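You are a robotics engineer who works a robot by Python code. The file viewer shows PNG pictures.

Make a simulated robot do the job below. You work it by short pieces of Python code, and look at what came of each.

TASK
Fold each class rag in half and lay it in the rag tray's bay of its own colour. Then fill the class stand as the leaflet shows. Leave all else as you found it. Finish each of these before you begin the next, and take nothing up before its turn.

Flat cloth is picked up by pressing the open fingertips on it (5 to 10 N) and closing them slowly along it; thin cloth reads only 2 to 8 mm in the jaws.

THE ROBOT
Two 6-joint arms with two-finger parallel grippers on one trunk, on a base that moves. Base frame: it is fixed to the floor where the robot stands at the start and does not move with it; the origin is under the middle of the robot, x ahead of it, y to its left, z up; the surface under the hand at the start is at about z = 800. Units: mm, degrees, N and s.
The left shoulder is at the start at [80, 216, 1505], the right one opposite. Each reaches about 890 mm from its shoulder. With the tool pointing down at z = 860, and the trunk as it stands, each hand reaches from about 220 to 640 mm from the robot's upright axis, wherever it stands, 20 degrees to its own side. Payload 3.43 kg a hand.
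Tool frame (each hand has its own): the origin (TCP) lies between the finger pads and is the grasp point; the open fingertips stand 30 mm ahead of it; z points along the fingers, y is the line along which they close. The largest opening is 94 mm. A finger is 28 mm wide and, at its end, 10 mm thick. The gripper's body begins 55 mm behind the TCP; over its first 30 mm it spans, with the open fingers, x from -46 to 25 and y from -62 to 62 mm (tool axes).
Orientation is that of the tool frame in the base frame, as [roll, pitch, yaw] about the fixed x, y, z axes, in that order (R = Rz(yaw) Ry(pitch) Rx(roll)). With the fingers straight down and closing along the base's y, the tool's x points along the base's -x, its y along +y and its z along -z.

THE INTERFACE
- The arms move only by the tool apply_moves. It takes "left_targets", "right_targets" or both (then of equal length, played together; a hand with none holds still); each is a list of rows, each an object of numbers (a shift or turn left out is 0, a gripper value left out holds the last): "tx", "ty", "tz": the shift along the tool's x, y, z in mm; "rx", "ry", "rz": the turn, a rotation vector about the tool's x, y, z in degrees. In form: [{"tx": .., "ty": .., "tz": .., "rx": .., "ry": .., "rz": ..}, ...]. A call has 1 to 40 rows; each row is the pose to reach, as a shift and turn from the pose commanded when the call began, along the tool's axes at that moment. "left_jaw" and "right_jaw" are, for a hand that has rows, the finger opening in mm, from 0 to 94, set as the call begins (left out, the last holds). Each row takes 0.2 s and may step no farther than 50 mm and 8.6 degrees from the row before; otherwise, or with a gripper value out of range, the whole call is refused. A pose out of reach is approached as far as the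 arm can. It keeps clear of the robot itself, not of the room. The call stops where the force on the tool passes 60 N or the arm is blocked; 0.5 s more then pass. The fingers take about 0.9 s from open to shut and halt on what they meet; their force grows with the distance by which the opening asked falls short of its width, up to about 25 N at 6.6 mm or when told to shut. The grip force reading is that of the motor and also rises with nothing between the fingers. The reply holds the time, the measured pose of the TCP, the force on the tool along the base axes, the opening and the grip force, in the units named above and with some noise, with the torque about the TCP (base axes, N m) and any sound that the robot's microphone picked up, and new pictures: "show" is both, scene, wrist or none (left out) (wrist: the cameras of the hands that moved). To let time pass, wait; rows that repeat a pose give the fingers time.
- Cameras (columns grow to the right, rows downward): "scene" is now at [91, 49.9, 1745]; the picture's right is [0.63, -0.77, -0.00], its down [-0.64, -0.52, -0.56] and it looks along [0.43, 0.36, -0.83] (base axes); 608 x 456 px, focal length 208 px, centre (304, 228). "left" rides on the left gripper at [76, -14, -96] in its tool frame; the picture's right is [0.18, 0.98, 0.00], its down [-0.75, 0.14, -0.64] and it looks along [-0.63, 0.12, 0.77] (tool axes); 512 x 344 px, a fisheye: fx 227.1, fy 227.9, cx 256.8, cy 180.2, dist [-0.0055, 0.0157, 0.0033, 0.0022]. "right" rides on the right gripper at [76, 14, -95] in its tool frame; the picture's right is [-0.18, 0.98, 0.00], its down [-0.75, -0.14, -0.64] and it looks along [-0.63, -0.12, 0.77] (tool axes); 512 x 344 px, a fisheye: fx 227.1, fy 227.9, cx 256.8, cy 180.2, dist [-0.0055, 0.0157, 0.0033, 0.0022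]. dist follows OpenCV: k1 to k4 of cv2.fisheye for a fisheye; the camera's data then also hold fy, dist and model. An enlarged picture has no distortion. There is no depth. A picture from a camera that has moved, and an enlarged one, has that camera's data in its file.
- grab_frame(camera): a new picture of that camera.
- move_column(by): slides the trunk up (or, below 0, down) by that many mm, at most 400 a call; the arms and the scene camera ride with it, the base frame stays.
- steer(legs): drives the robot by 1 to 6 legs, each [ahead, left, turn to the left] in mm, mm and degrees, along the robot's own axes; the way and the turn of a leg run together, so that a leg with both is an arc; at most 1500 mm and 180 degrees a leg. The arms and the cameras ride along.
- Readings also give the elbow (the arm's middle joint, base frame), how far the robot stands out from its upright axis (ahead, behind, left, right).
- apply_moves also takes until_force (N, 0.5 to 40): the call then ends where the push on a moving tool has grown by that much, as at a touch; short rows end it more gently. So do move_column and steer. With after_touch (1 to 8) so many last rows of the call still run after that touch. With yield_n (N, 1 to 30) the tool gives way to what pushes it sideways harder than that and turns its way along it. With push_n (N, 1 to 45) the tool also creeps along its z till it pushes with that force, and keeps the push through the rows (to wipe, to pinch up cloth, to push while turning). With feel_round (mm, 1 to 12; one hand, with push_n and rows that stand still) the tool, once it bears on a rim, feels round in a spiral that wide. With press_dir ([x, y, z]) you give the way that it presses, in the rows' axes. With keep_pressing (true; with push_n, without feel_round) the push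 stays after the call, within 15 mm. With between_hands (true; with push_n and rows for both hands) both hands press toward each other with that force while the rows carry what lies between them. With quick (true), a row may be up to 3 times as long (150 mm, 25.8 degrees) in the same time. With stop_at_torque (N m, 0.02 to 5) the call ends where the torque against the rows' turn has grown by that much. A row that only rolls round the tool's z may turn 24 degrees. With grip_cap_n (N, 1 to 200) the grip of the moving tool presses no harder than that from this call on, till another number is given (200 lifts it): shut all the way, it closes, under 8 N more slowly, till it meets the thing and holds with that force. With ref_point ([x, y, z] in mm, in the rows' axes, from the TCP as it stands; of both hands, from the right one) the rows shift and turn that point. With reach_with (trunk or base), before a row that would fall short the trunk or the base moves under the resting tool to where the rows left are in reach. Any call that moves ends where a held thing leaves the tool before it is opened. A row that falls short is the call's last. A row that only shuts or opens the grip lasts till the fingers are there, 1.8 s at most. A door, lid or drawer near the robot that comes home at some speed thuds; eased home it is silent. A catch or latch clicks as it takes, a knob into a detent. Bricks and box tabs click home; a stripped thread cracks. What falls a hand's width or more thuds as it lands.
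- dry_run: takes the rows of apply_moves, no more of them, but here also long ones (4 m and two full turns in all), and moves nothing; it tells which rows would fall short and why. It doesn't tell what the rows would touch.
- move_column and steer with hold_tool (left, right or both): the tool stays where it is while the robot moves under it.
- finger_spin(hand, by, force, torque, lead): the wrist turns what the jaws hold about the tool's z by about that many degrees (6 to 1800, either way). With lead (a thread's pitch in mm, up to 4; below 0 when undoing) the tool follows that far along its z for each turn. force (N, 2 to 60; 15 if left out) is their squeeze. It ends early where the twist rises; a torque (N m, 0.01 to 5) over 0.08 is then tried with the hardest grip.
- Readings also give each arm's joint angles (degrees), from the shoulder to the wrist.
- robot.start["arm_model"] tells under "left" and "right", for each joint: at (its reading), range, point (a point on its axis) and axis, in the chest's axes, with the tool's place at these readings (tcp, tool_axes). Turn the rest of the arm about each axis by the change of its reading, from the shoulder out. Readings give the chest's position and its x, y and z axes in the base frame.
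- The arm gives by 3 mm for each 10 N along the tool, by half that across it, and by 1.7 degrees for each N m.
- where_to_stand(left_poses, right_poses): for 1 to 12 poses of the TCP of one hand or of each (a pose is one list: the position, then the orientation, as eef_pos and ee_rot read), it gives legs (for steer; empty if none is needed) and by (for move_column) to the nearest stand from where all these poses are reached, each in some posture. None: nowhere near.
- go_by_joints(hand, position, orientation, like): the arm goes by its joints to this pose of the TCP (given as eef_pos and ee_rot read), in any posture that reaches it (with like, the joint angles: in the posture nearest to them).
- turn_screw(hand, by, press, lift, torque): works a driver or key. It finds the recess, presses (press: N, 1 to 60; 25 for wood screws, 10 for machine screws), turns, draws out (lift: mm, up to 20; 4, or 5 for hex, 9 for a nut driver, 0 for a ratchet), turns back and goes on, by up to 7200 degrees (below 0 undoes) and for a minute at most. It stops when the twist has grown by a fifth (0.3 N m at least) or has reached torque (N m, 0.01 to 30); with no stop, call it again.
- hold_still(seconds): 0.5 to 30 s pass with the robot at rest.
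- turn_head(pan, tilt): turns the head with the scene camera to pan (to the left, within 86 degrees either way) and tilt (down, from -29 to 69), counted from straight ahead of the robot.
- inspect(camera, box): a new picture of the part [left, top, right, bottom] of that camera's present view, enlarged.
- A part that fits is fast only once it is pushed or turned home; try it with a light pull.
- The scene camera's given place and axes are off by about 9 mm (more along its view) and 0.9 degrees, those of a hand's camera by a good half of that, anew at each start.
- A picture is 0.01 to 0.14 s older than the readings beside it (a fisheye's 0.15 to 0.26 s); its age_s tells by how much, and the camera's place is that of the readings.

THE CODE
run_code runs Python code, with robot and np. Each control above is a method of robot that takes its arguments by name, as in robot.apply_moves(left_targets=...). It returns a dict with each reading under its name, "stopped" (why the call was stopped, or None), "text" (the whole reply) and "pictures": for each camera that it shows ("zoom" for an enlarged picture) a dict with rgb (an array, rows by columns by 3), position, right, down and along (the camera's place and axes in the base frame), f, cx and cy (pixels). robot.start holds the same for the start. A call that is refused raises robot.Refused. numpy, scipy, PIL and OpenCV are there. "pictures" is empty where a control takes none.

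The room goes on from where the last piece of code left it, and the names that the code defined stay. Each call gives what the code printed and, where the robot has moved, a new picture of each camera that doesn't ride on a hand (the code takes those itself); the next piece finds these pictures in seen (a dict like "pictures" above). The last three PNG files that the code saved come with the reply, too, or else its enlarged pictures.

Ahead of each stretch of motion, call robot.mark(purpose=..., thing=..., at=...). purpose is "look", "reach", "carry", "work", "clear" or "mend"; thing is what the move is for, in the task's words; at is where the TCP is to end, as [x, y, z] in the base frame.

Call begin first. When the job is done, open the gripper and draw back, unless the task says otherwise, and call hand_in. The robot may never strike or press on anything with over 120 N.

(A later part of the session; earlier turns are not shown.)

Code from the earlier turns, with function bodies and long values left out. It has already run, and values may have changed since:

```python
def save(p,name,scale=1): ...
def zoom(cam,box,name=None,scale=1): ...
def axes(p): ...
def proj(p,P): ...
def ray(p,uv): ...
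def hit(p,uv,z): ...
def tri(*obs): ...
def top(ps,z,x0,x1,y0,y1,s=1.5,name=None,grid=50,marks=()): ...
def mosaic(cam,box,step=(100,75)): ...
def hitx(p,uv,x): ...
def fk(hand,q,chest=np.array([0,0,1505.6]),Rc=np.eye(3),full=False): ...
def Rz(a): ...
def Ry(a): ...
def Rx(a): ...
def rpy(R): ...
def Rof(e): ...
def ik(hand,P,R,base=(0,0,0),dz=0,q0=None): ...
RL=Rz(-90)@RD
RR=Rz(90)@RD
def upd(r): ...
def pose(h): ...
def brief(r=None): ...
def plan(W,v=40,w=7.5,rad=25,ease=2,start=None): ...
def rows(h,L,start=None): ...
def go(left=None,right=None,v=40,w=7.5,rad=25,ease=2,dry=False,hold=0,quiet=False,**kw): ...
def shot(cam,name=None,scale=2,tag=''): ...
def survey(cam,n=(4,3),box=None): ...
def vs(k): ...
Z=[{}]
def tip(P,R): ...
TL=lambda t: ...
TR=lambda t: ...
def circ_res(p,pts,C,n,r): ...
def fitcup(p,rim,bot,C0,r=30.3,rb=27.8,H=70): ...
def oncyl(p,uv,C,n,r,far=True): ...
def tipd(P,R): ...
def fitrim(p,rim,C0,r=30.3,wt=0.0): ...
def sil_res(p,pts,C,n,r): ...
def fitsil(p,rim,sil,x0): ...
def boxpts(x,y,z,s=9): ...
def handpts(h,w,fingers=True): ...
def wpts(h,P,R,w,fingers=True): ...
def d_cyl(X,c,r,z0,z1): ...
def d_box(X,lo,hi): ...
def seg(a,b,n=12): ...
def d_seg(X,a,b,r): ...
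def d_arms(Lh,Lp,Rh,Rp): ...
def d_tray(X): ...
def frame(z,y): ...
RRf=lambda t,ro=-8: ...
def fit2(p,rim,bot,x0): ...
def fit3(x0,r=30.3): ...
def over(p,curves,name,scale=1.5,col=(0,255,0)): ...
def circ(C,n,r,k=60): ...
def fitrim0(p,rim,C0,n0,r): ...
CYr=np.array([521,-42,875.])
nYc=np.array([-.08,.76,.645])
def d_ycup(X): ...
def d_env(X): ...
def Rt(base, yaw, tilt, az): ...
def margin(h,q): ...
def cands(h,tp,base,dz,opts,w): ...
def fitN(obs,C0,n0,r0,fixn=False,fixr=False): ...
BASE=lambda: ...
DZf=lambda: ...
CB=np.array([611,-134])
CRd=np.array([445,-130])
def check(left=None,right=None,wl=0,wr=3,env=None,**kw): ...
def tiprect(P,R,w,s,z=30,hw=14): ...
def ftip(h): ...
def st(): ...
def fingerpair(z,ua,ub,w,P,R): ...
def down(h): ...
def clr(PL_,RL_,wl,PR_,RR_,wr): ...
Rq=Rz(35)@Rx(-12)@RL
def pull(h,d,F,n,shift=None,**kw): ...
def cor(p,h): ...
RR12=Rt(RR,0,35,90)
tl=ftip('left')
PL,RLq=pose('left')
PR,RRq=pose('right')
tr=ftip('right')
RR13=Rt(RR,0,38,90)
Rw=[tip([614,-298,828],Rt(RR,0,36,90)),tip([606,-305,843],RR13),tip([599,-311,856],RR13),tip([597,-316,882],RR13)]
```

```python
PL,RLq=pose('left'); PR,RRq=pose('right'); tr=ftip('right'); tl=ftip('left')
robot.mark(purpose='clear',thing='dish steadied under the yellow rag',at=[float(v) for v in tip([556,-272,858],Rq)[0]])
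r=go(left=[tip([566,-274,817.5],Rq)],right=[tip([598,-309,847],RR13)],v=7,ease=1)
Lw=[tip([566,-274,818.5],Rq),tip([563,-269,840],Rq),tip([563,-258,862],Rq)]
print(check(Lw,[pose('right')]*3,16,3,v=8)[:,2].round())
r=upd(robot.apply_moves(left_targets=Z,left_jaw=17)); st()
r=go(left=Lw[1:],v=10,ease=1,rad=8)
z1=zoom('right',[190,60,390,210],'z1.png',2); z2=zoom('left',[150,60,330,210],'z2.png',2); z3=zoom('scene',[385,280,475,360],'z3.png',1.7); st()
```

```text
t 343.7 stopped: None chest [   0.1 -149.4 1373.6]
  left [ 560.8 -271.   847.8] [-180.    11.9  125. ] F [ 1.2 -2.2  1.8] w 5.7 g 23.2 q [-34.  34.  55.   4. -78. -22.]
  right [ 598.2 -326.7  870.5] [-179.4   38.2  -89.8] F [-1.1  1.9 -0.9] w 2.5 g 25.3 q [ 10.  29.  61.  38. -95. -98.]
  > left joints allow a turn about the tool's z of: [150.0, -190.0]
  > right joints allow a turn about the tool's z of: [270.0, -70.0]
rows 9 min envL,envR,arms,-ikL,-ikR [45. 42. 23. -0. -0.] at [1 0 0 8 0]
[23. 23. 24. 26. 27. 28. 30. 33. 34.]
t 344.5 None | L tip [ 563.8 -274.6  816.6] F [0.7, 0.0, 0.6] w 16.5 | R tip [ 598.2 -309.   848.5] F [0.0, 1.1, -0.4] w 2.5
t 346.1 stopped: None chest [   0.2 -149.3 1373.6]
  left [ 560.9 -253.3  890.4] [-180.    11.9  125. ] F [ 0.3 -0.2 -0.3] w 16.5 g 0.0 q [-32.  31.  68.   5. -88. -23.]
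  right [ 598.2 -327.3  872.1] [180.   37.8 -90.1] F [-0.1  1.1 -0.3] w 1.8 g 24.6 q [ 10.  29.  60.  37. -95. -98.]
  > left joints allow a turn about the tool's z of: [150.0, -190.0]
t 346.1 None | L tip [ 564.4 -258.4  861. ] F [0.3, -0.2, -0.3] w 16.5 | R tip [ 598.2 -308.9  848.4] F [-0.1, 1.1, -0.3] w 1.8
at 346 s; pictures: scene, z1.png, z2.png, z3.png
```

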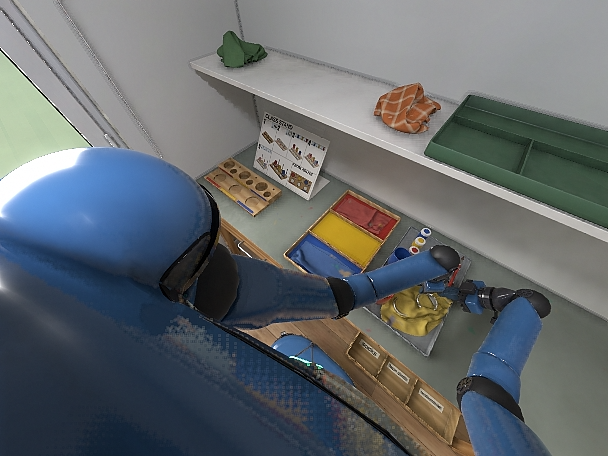

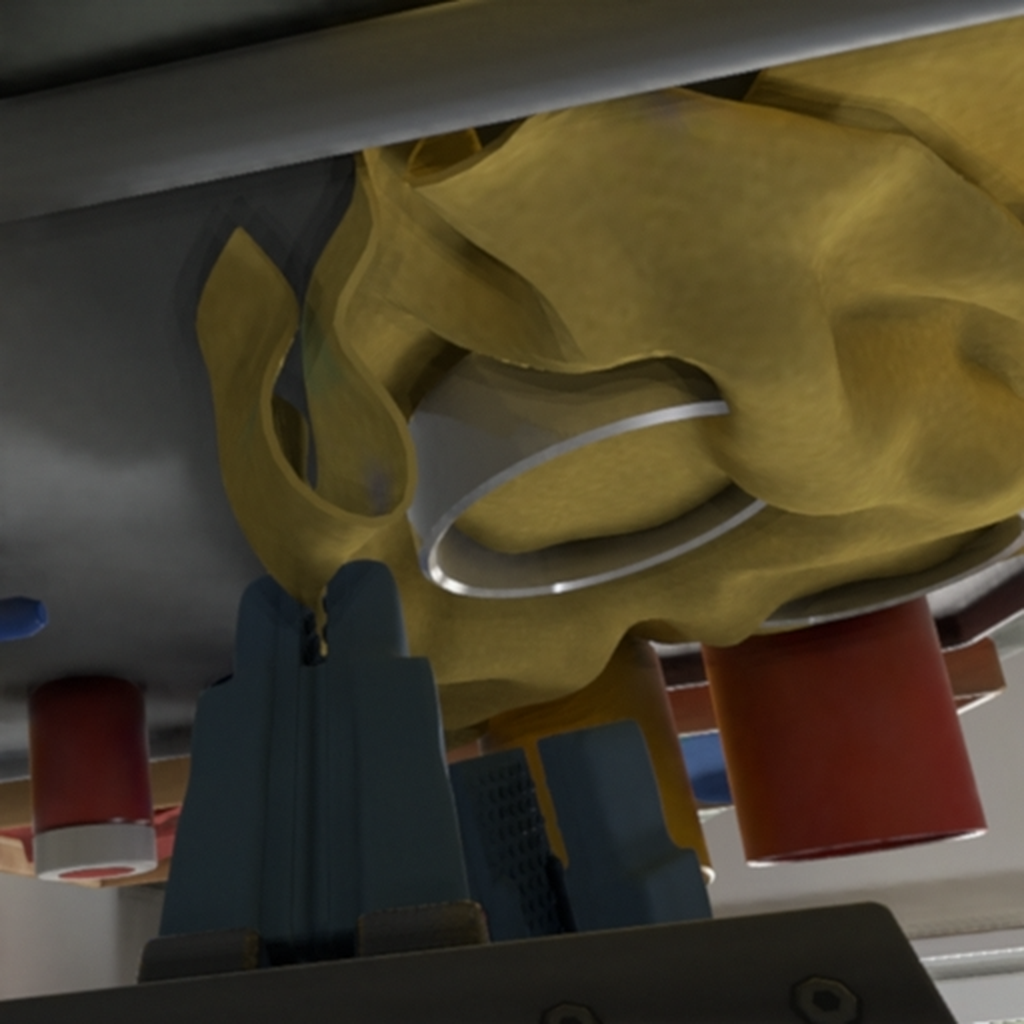

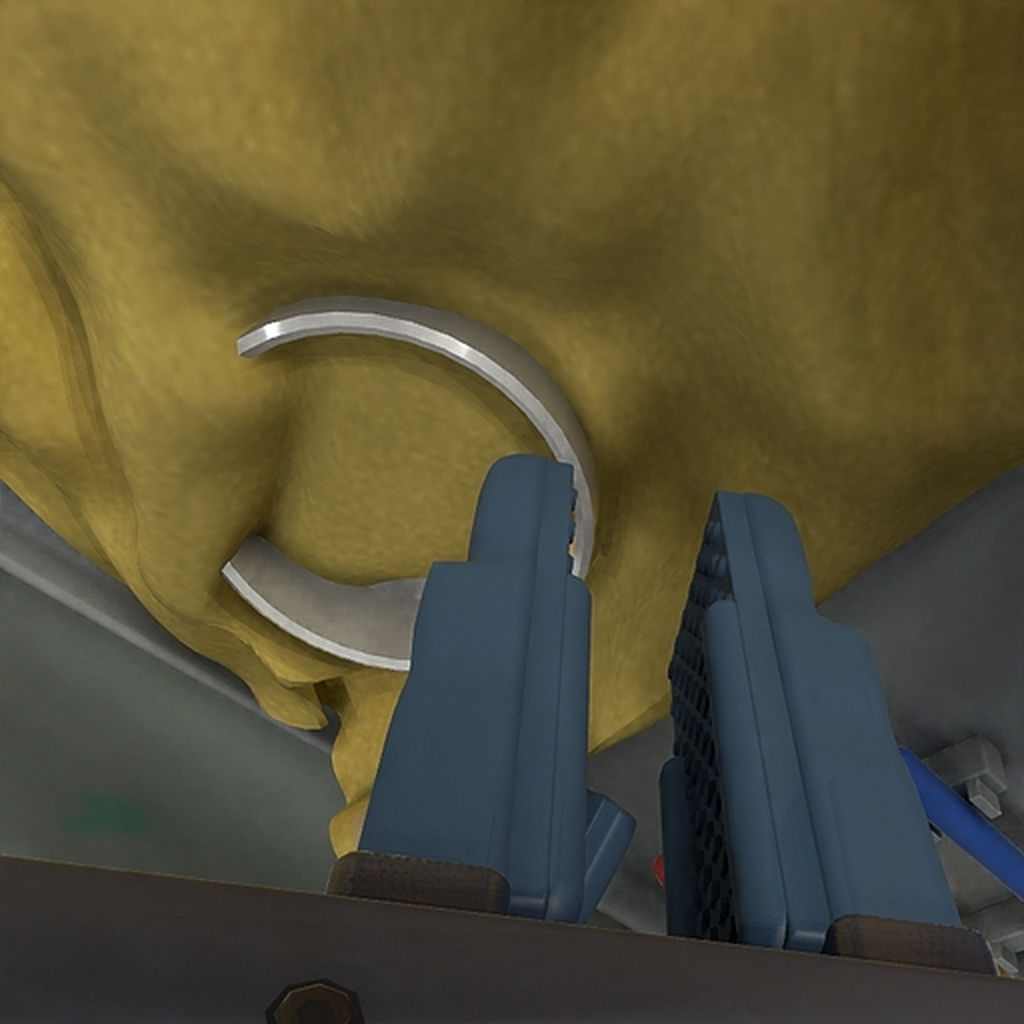

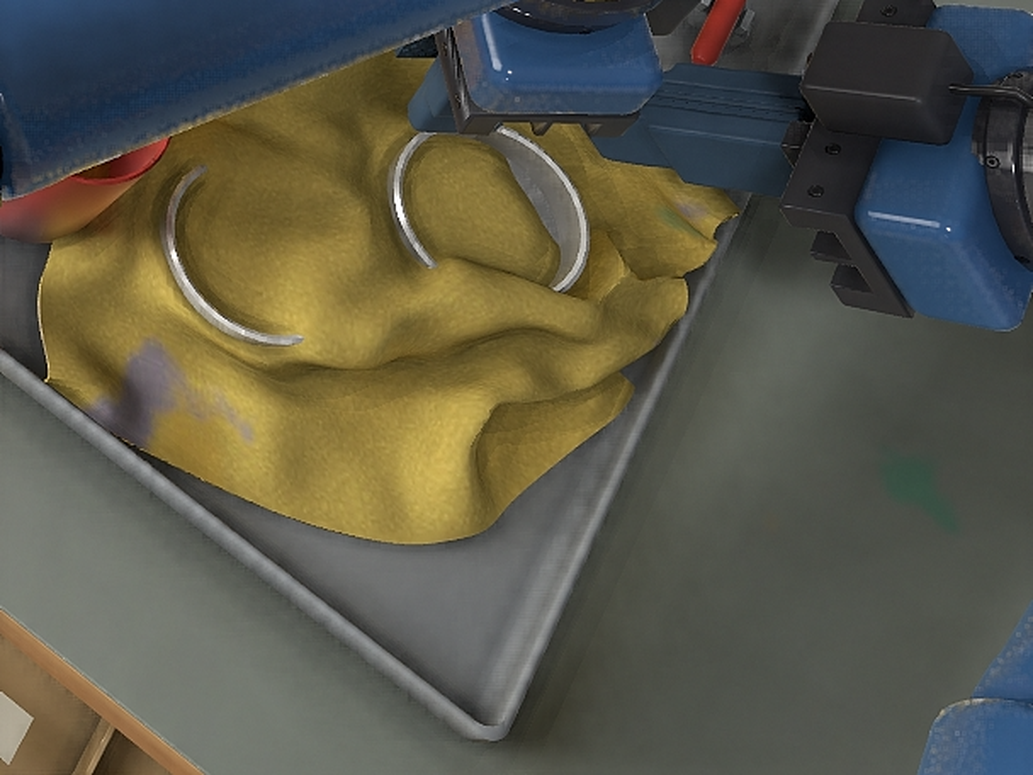

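```python
z3=zoom('scene',[418,288,442,308],'z3.png',1.7); z2=zoom('left',[185,135,245,190],'z2.png',2); z1=zoom('right',[250,100,350,175],'z1.png',2)
```

```text
at 346 s; pictures: z3.png, z2.png, z1.png
```

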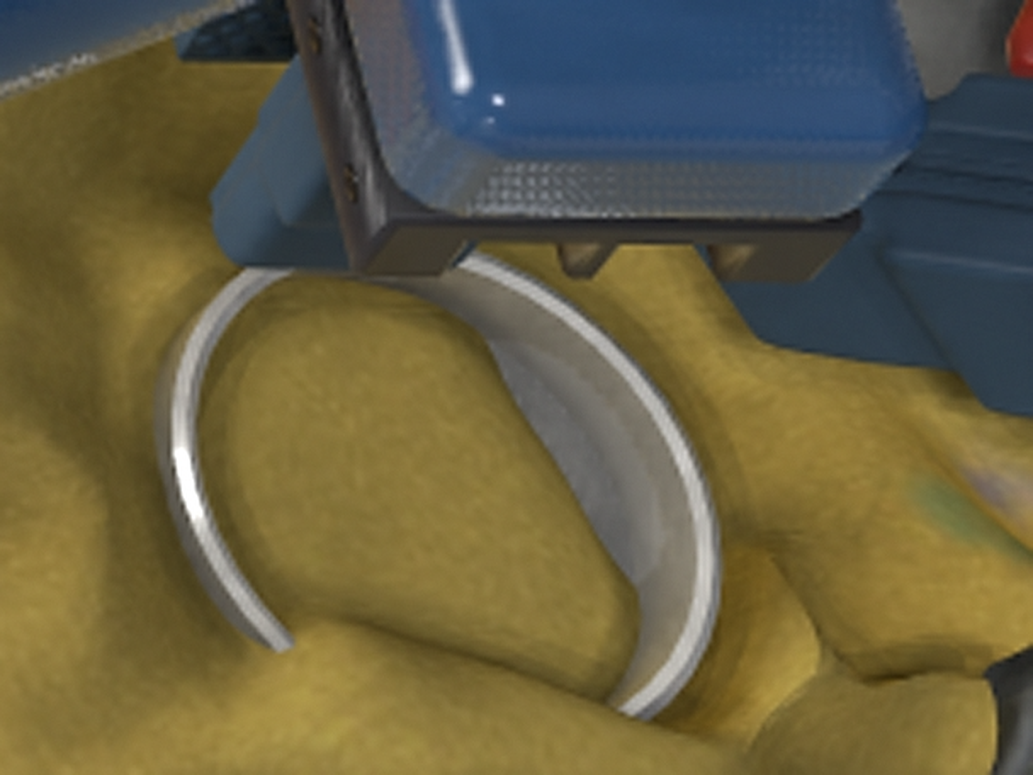

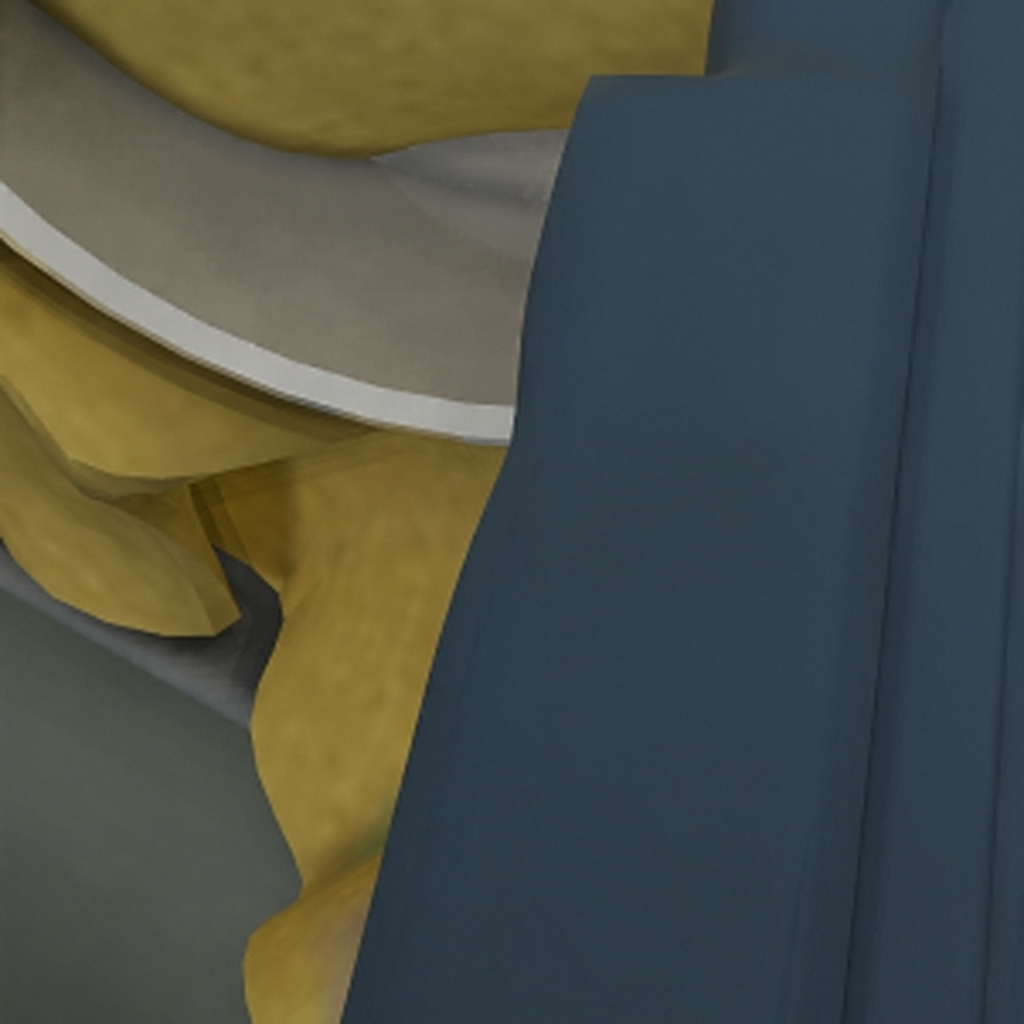

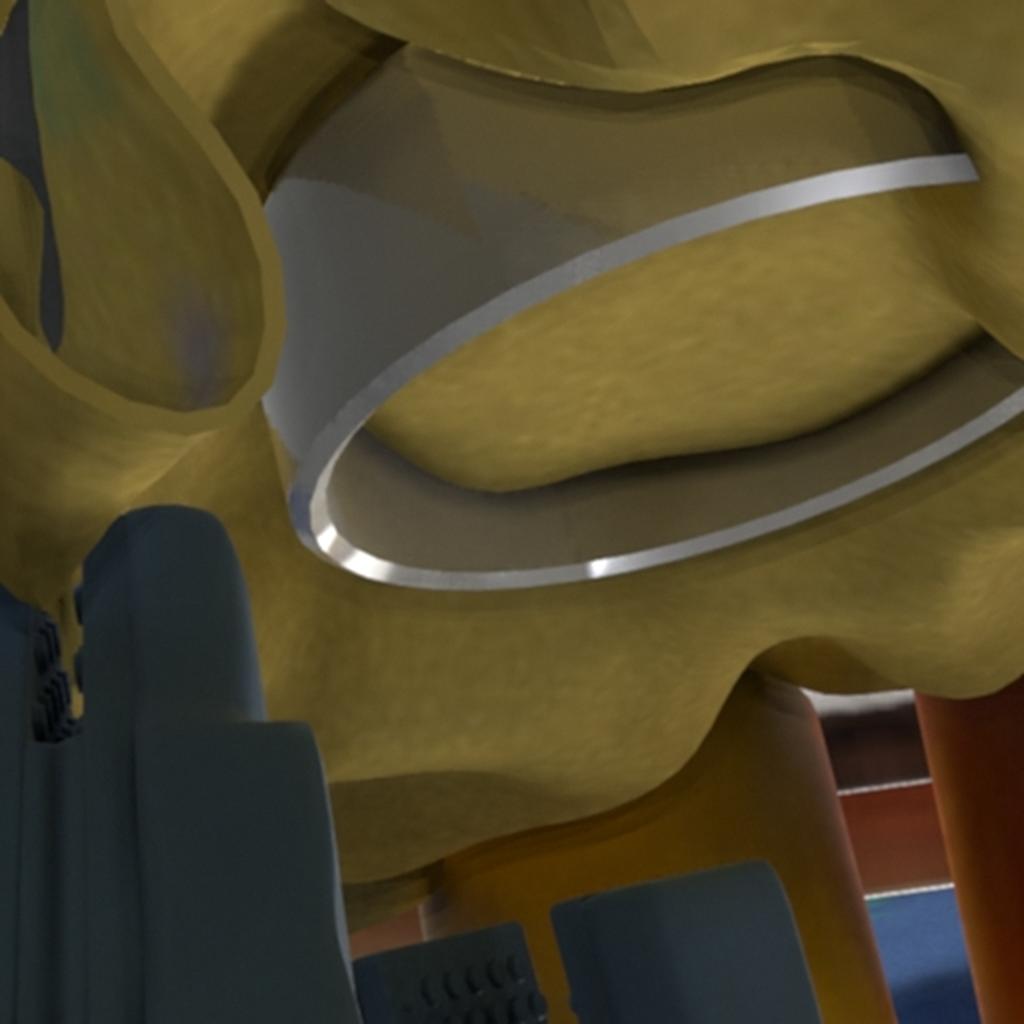

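```python
Lw=[tip([552,-240,872],Rq),tip([548,-232,878],Rq)]
Rw=[tip([580,-302,851],RR13),tip([572,-298,866],RR13)]
print(check(Lw,Rw,16,3,v=7)[:,:3].round().T)
robot.mark(purpose='mend',thing='yellow rag caught in a dish',at=[float(v) for v in Rw[-1][0]])
r=go(left=Lw,right=Rw,v=6,ease=1,rad=8)
z1=zoom('right',[190,60,390,210],'z1.png',2); z2=zoom('left',[150,80,330,230],'z2.png',2); z3=zoom('scene',[385,275,475,355],'z3.png',1.7); st()
```

```text
rows 8 min envL,envR,arms,-ikL,-ikR [56. 44. 33. -0. -0.] at [7 0 0 4 1]
[[60. 61. 63. 60. 58. 57. 56. 56.]
 [44. 48. 53. 58. 63. 68. 72. 74.]
 [33. 34. 37. 39. 39. 39. 39. 39.]]
t 348.2 stopped: None chest [   0.1 -149.5 1373.6]
  left [ 543.3 -225.3  908.6] [-180.    11.8  125. ] F [ 0.2 -0.2  0.4] w 16.5 g 0.1 q [-30.  26.  79.   5. -94. -24.]
  right [ 574.1 -317.3  888.9] [180.   37.8 -90.1] F [ 0.2 -0.5 -0.1] w 1.8 g 24.8 q [   9.   24.   72.   38. -100.  -94.]
  > left joints allow a turn about the tool's z of: [140.0, -190.0]
  > right joints allow a turn about the tool's z of: [260.0, -70.0]
t 348.2 None | L tip [ 546.8 -230.3  879.2] F [0.2, -0.2, 0.4] w 16.5 | R tip [ 574.1 -298.9  865.2] F [0.2, -0.5, -0.1] w 1.8
at 348 s; pictures: scene, z1.png, z2.png, z3.png
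```

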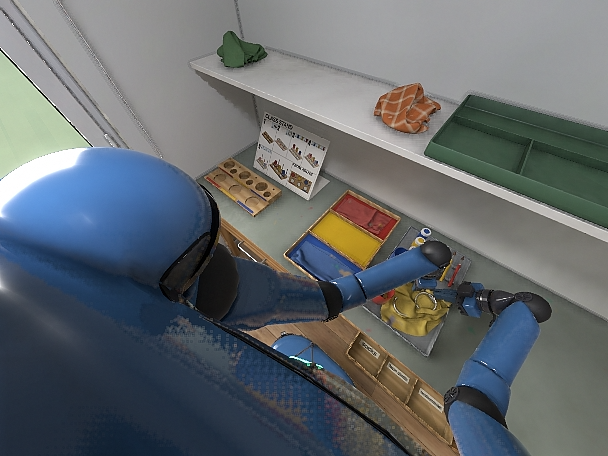

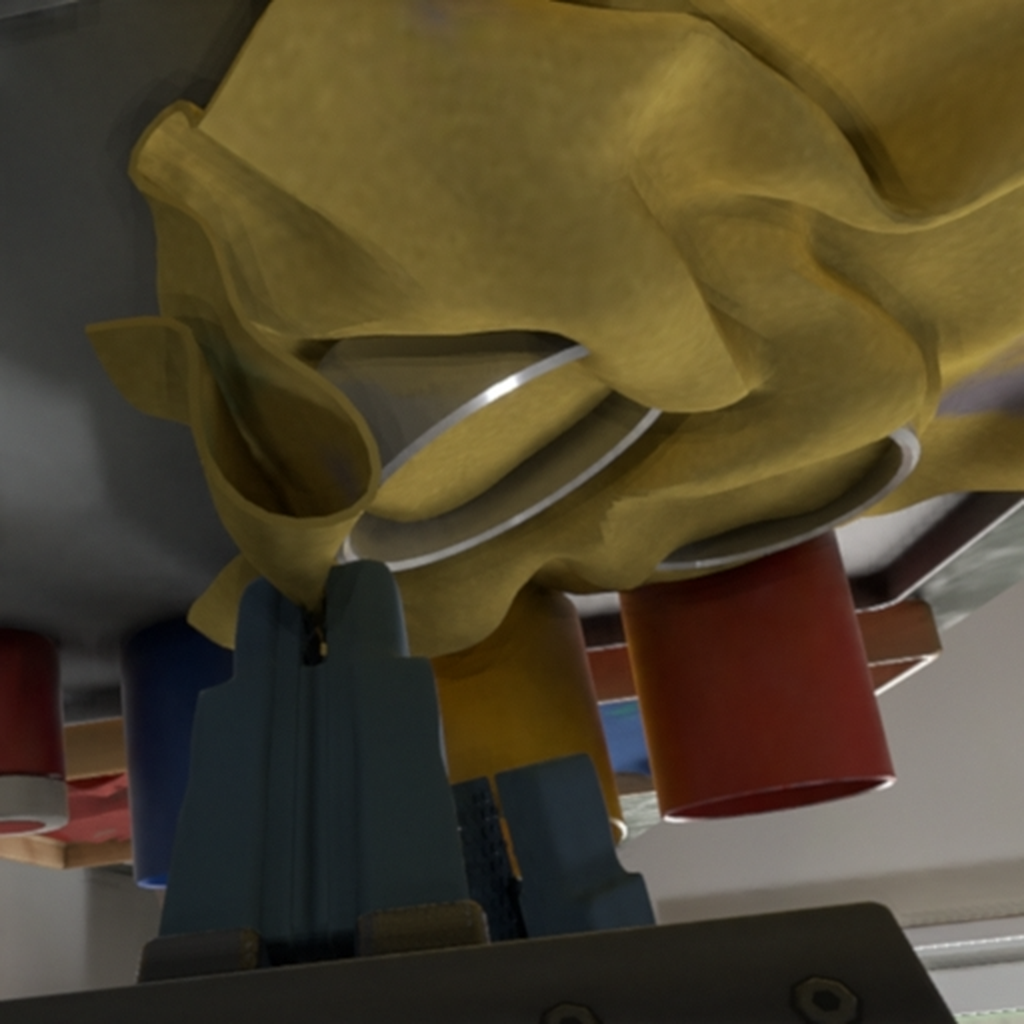

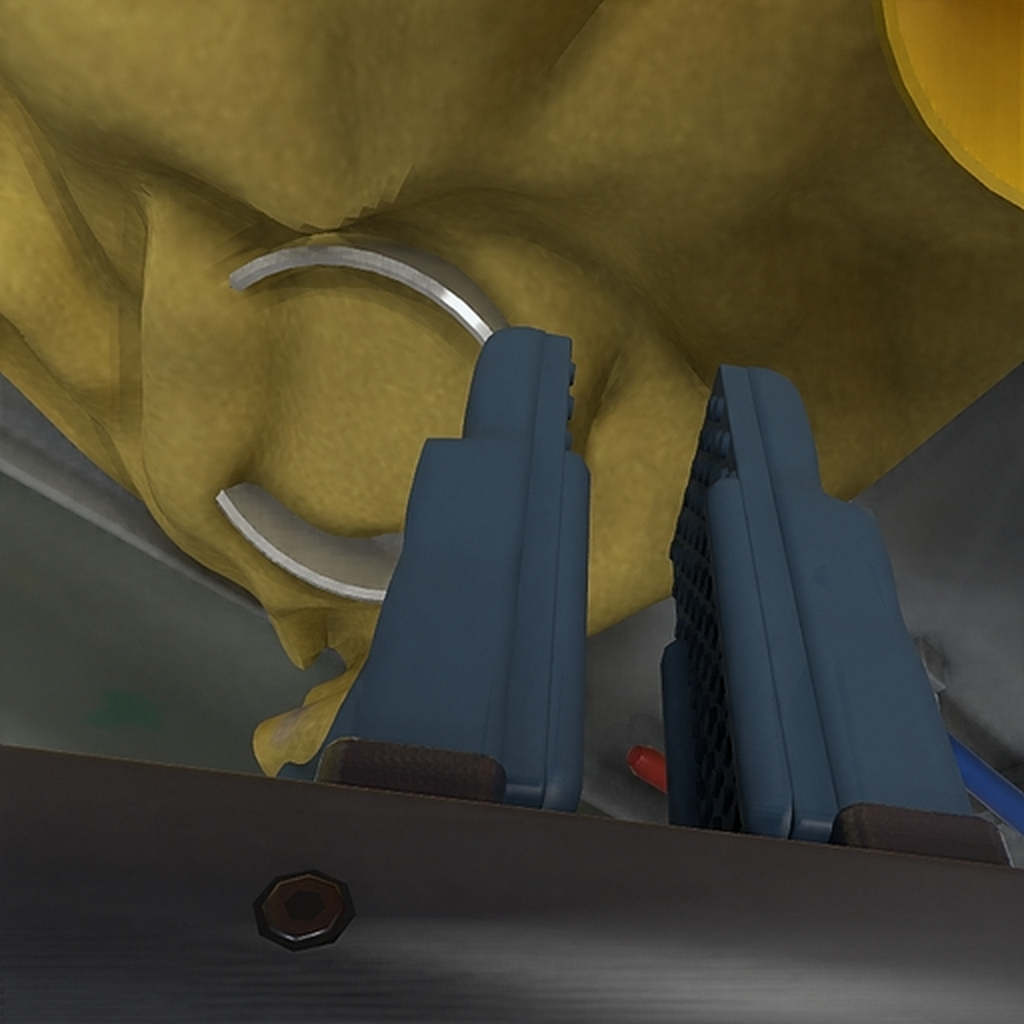

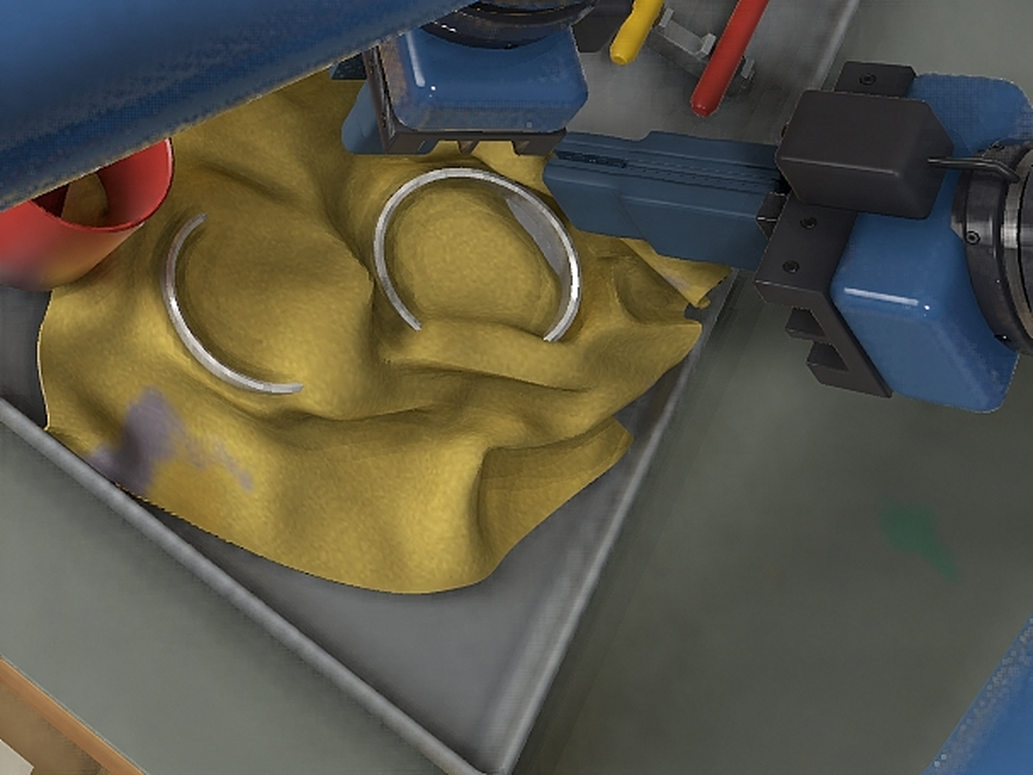

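```python
z1c=cor(z1,'right'); z2c=cor(z2,'left')
p1=np.array([(585,350),(515,382),(450,425),(385,480),(345,550),(400,568),(470,545),(560,500),(630,445),(658,412)])/2
p2=np.array([(232,283),(280,260),(340,255),(410,275),(470,320),(222,497),(260,545),(320,582),(380,597)])/2
p3=np.array([(418,328),(392,295),(378,250),(388,207),(420,180),(465,172),(515,190),(555,228),(576,280),(568,322),(548,340)])/1.7
o=fitN([(z1c,p1),(z2c,p2)],[548,-298,832],[-0.3,0,0.95],33,fixr=True); print(o)
print(fitN([(z1c,p1)],[548,-298,832],[-0.3,0,0.95],33,fixr=True))
print(fitN([(z2c,p2)],[548,-298,832],[-0.3,0,0.95],33,fixr=True))
print(fitN([(z3,p3)],[548,-328,832],[-0.3,0,0.95],33,fixr=True))
z4=zoom('right',[215,110,305,185],'z4.png',2); z5=zoom('scene',[416,286,440,306],'z5.png',1.7)
```

```text
(array([ 539.6, -288.5,  836.2]), array([-32.,  10.,  94.]), np.float64(33.0), np.float64(2.08))
(array([ 538.4, -279.7,  831.6]), array([-31.,   8.,  95.]), np.float64(33.0), np.float64(1.09))
(array([ 541.6, -295.8,  828.1]), array([-34.,  11.,  94.]), np.float64(33.0), np.float64(0.34))
(array([ 525.5, -311.2,  839. ]), array([-69.,  36.,  63.]), np.float64(33.0), np.float64(0.64))
at 348 s; pictures: z4.png, z5.png
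```

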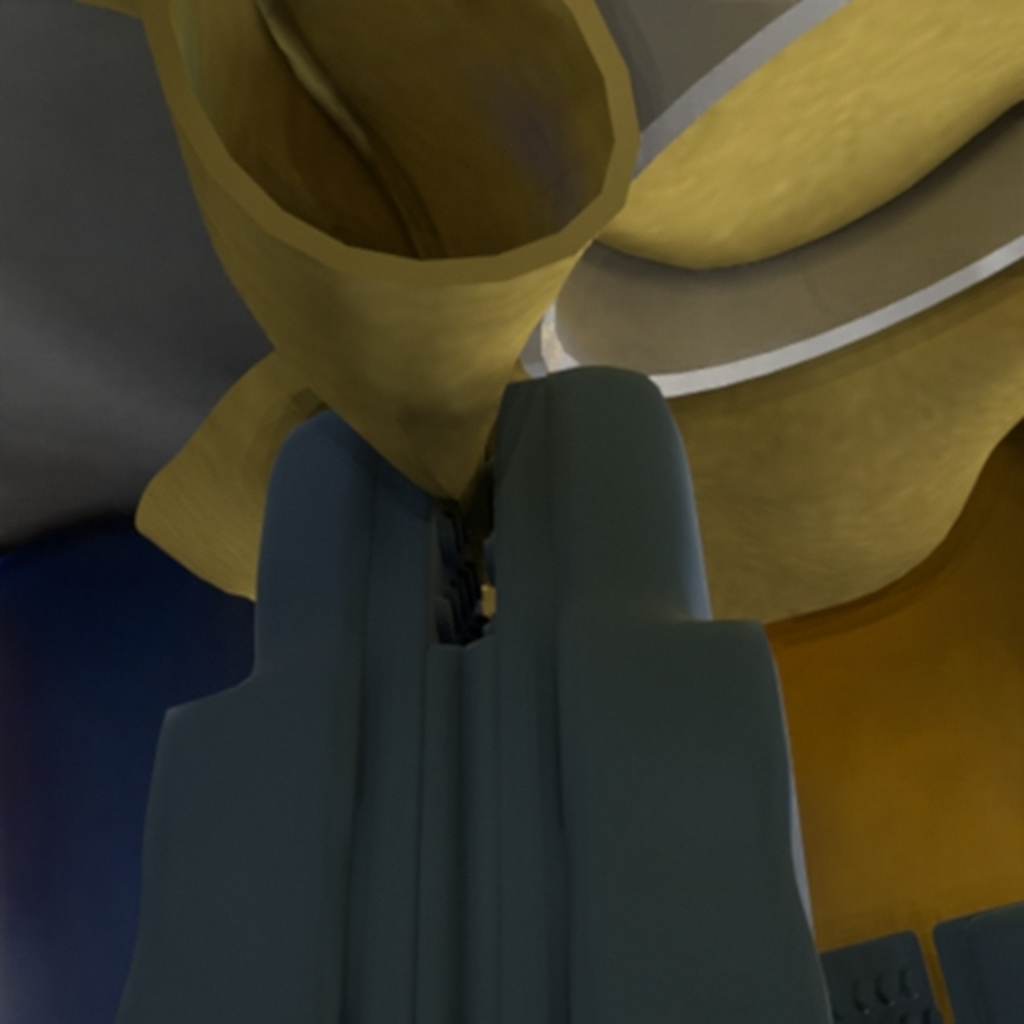

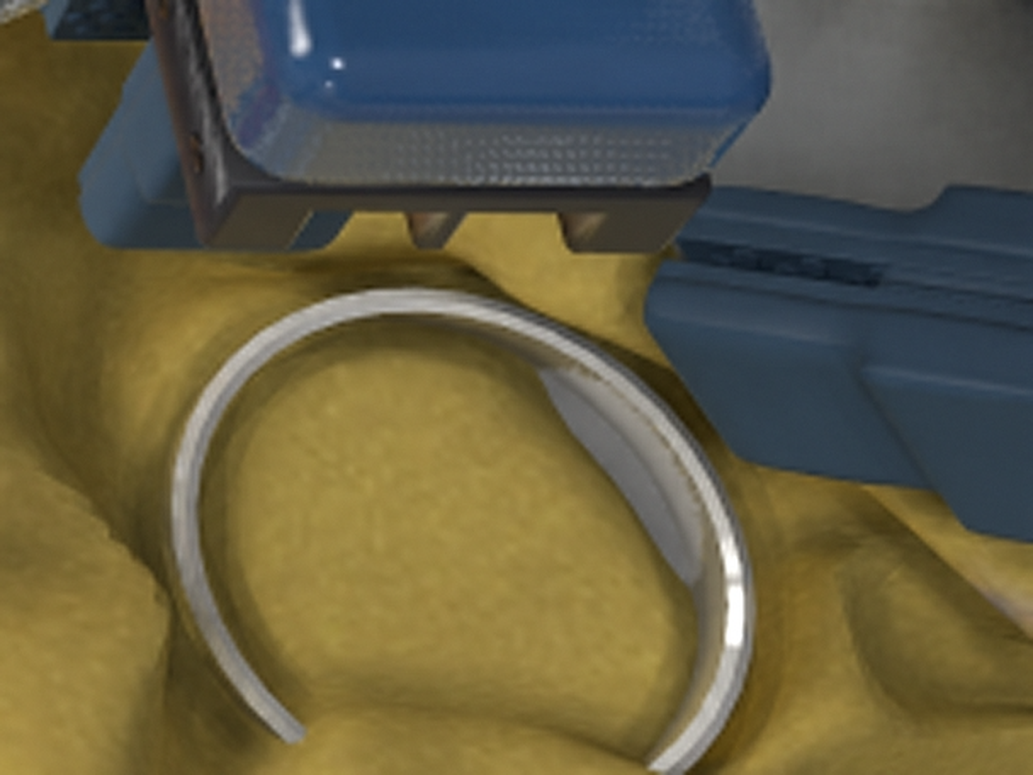

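```python
RR14=Rt(RR,0,35,90)
Rw=[tip([590,-299,846],RR13),tip([608,-297,820],RR14)]
robot.mark(purpose='mend',thing='yellow rag caught under a dish',at=[float(v) for v in Rw[-1][0]])
r=go(right=Rw,v=10,ease=1,rad=15)
pl=shot('left','l.png',2); plc=cor(pl,'left')
zs=[cor(zoom('left',b),'left') for b in ([120,0,260,130],[240,0,380,130],[130,100,270,230],[250,100,390,230])]
top(zs+[plc],820,400,660,-380,-80,s=3.4,name='t1.png',grid=20)
z3=zoom('scene',[365,255,465,345],'z3.png',1.7); st()
```

```text
t 350.0 stopped: None chest [   0.  -149.2 1373.7]
  left [ 543.3 -225.4  908.6] [-180.    11.8  125. ] F [ 0.2  0.  -0.4] w 16.5 g 0.1 q [-30.  26.  79.   5. -94. -24.]
  right [ 607.6 -313.8  846.7] [-179.8   35.3  -89.7] F [0.4 0.1 1.9] w 1.8 g 25.5 q [  7.  31.  54.  35. -90. -99.]
  > right joints allow a turn about the tool's z of: [270.0, -70.0]
t 350.0 None | L tip [ 546.8 -230.4  879.2] F [0.2, 0.0, -0.4] w 16.5 | R tip [ 607.6 -296.5  822.2] F [0.4, 0.1, 1.9] w 1.8
at 350 s; pictures: scene, l.png, t1.png, z3.png
```

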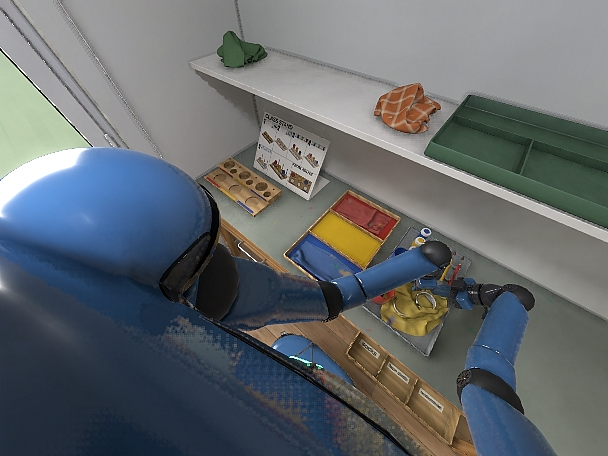

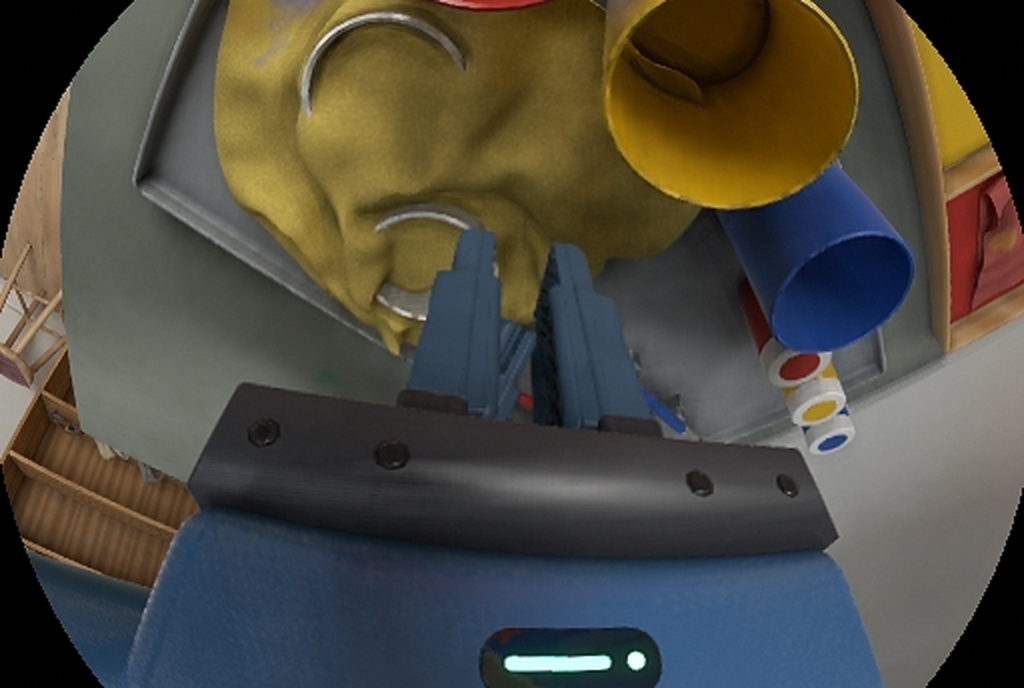

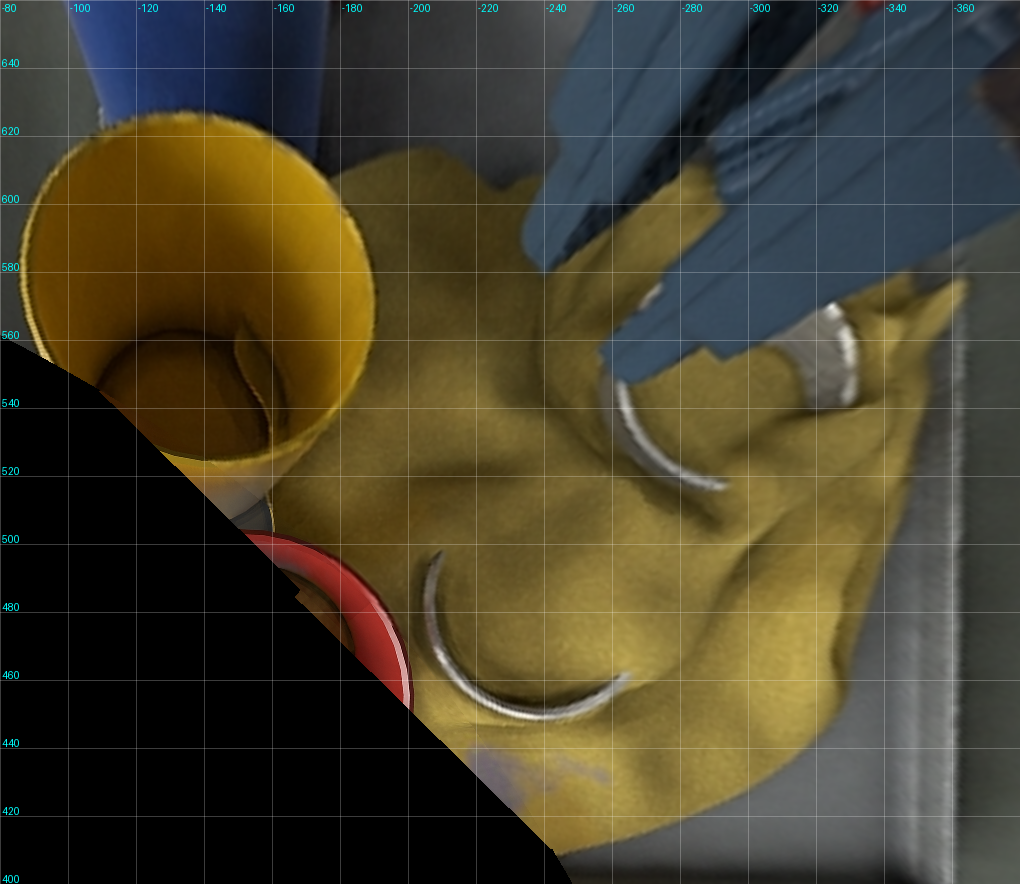

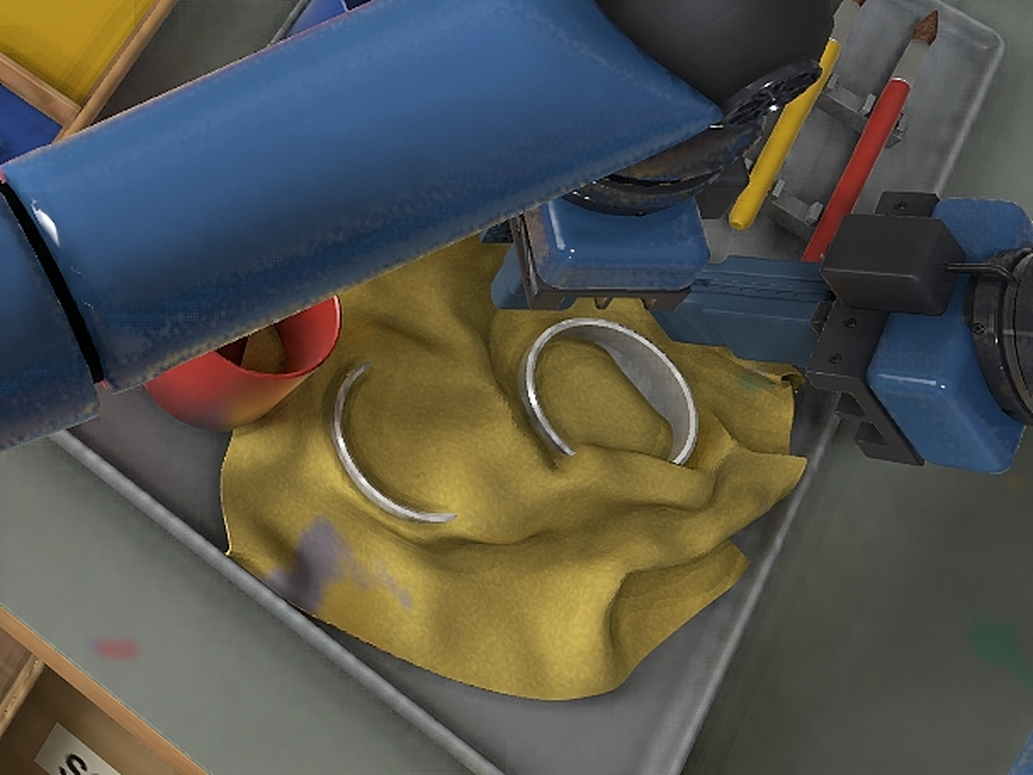

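```python
print(CB,CRd,CYr,nYc)
plc=cor(pl,'left')
yr=np.array([(606,95),(625,150),(670,192),(730,209),(790,197),(838,155),(858,90),(840,30),(640,20),(615,55)])/2
br=np.array([(770,305),(785,262),(825,236),(870,230),(905,248),(912,280),(890,322),(845,350),(800,348)])/2
print(fitN([(plc,yr)],[535,-133,884],[0,0,1.],30,fixr=True)); print(fitN([(plc,br)],[620,-135,884],[0,0,1.],30,fixr=True,fixn=True))
zz=zoom('left',[200,0,300,40],'z1.png',1.5)
z1=zoom('right',[250,100,400,210],'z2.png',2)
```

```text
[ 611 -134] [ 445 -130] [521. -42. 875.] [-0.1  0.8  0.6]
(array([ 536.8, -148.8,  888.4]), array([ -4., -18.,  98.]), np.float64(30.0), np.float64(0.48))
(array([ 617.6, -144.5,  889.8]), array([  0.,   0., 100.]), np.float64(30.0), np.float64(3.3))
at 350 s; pictures: z1.png, z2.png
```

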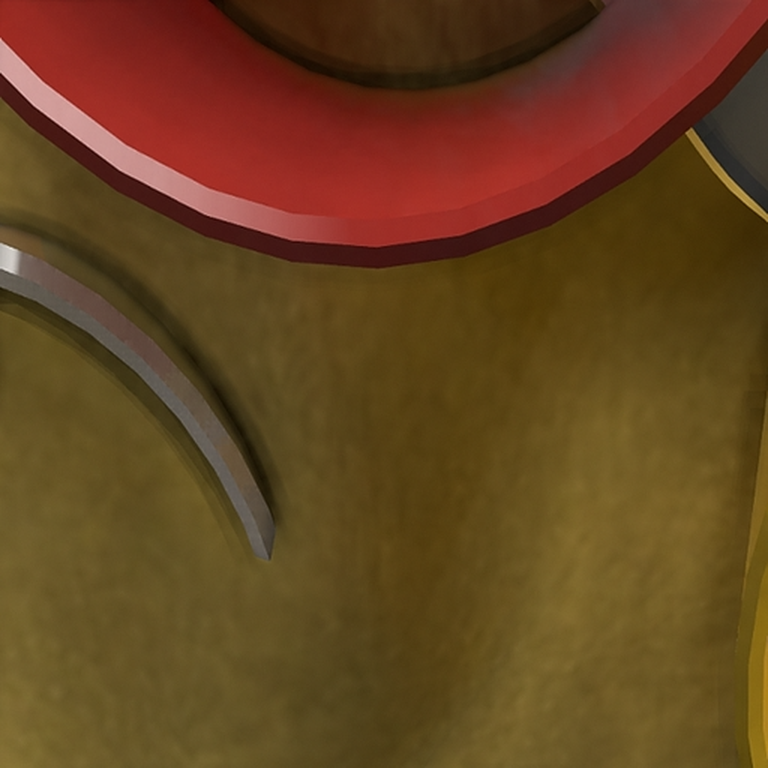

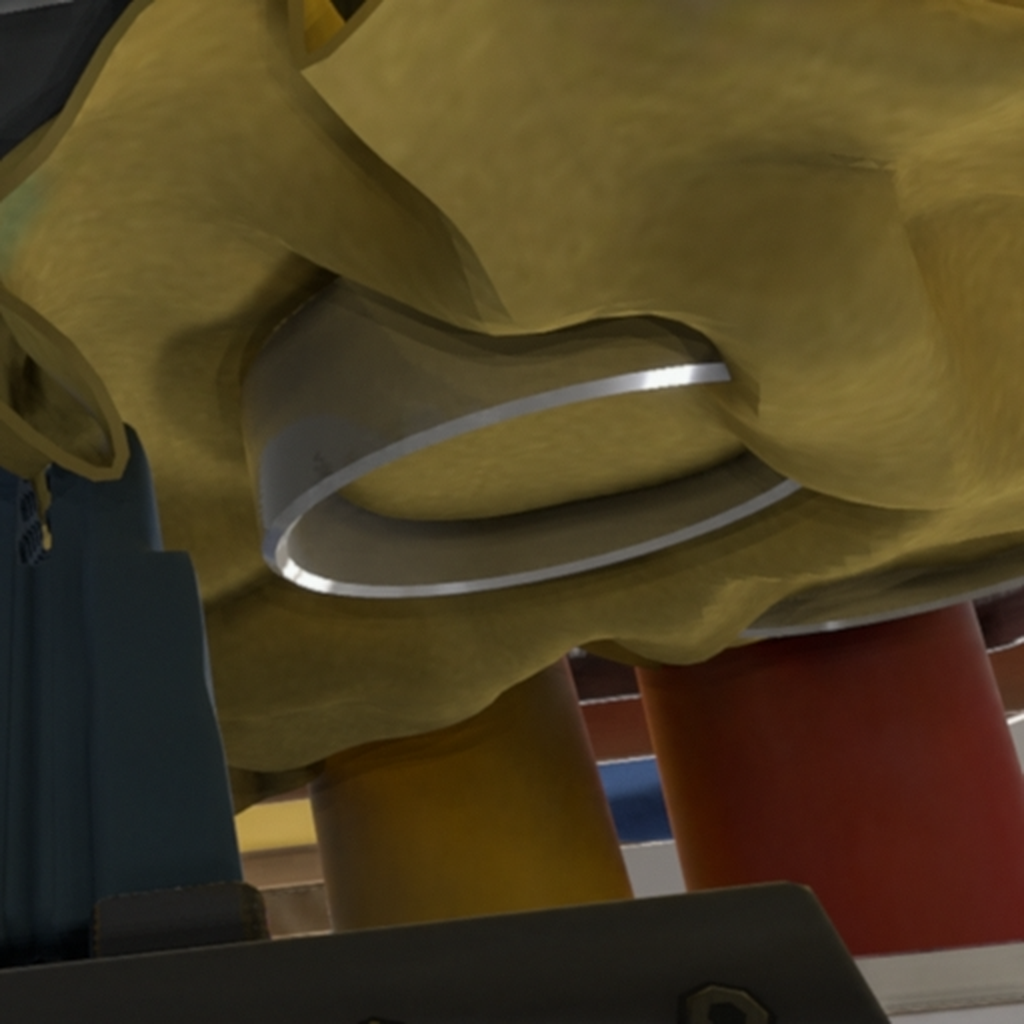

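```python
zzc=cor(zz,'left')
rr_=np.array([(0,65),(100,160),(200,218),(300,244),(380,247),(480,232),(600,170),(700,85),(760,10)])/1.5
o=fitN([(zzc,rr_)],[455,-160,884],[0,0,1.],30,fixr=True,fixn=True); print(o)
print([np.round(hit(zzc,u,884)) for u in rr_[[0,4,8]]])
z1c=cor(z1,'right')
p1=np.array([(728,372),(640,380),(520,408),(420,445),(330,487),(275,545),(320,586),(430,590),(560,567),(680,530),(795,487)])/2
p2=np.array([(380,230),(395,217),(425,211),(455,218),(470,228),(378,298),(395,312),(425,320)])/2
print(fitN([(z1c,p1),(plc,p2)],[548,-296,824],[0,0,1.],33,fixr=True), fitN([(z1c,p1)],[548,-296,824],[0,0,1.],33,fixr=True))
CB=np.array([618,-142]); CRd=np.array([o[0][0],o[0][1]]); CYr=np.array([537,-149,888.]); nYc=np.array([-0.04,-0.18,0.98])
C3=np.array([549,-295.])
res=[]
for a in (100,115,130,150):
  for lean in (0,15,25,32):
    RLx=Rt(RL,a-90,lean,a-90); w=C3+33*np.array([np.cos(np.radians(a)),np.sin(np.radians(a))])
    PLx,_=tip([*w,815+14*np.sin(np.radians(lean))],RLx)
    for yaw,tl_,az in ((0,35,90),(0,22,90),(30,30,110),(30,25,120),(-30,30,90),(60,25,120)):
      R=Rt(RR,yaw,tl_,az); cs=[clr(PLx,RLx,6,*tip([x,y,822],R),3) for x,y in ((608,-290),(606,-255),(604,-222))]
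      res.append((min(c['arms'] for c in cs),a,lean,yaw,tl_,az,min(c['env'][0] for c in cs),min(c['env'][1] for c in cs),max(c['ik'][1] for c in cs),min(c['elbow'][1] for c in cs),cs[0]['elbow'][0]))
for x in sorted(res,reverse=True)[:25]: print(x)
```

```text
(array([ 465.2, -156.4,  878.5]), array([  0.,   0., 100.]), np.float64(30.0), np.float64(0.13))
[array([ 468., -185.,  884.]), array([ 487., -176.,  884.]), array([ 494., -156.,  884.])]
(array([ 548.7, -291.7,  825.5]), array([ -3.,   5., 100.]), np.float64(33.0), np.float64(1.53)) (array([ 548. , -289.8,  824.7]), array([ -3.,   5., 100.]), np.float64(33.0), np.float64(1.33))
(1, 100, 0, 0, 35, 90, 39, 23, 0, 53, 46)
(-1, 115, 0, 0, 35, 90, 39, 23, 0, 53, 49)
(-4, 100, 32, 60, 25, 120, 14, 21, 0, 36, 69)
(-4, 100, 32, 30, 25, 120, 14, 17, 0, 36, 69)
(-5, 130, 0, 0, 35, 90, 40, 23, 0, 53, 50)
(-6, 100, 32, 30, 30, 110, 14, 17, 0, 38, 69)
(-11, 100, 15, 0, 35, 90, 31, 23, 0, 53, 62)
(-14, 150, 0, 0, 35, 90, 38, 23, 0, 53, 50)
(-15, 115, 32, 60, 25, 120, 37, 21, 0, 36, 61)
(-15, 115, 32, 30, 25, 120, 37, 17, 0, 36, 61)
(-15, 100, 32, 0, 35, 90, 14, 23, 0, 53, 69)
(-15, 100, 0, -30, 30, 90, 39, 24, 0, 57, 46)
(-16, 100, 25, 0, 35, 90, 22, 23, 0, 53, 67)
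(-17, 115, 0, -30, 30, 90, 39, 24, 0, 57, 49)
(-17, 100, 25, 30, 30, 110, 22, 17, 0, 38, 67)
(-18, 130, 32, 60, 25, 120, 64, 21, 0, 36, 49)
(-18, 130, 32, 30, 25, 120, 64, 17, 0, 36, 49)
(-18, 100, 25, 60, 25, 120, 22, 21, 0, 36, 67)
(-18, 100, 25, 30, 25, 120, 22, 17, 0, 36, 67)
(-22, 130, 0, -30, 30, 90, 40, 24, 0, 57, 50)
(-22, 100, 0, 30, 30, 110, 39, 17, 0, 38, 46)
(-23, 115, 0, 30, 30, 110, 39, 17, 0, 38, 49)
(-23, 100, 15, 30, 30, 110, 31, 17, 0, 38, 62)
(-24, 115, 32, 30, 30, 110, 37, 17, 0, 38, 61)
(-24, 100, 32, -30, 30, 90, 14, 24, 0, 57, 69)
at 350 s; pictures: none, as the robot has not moved
```

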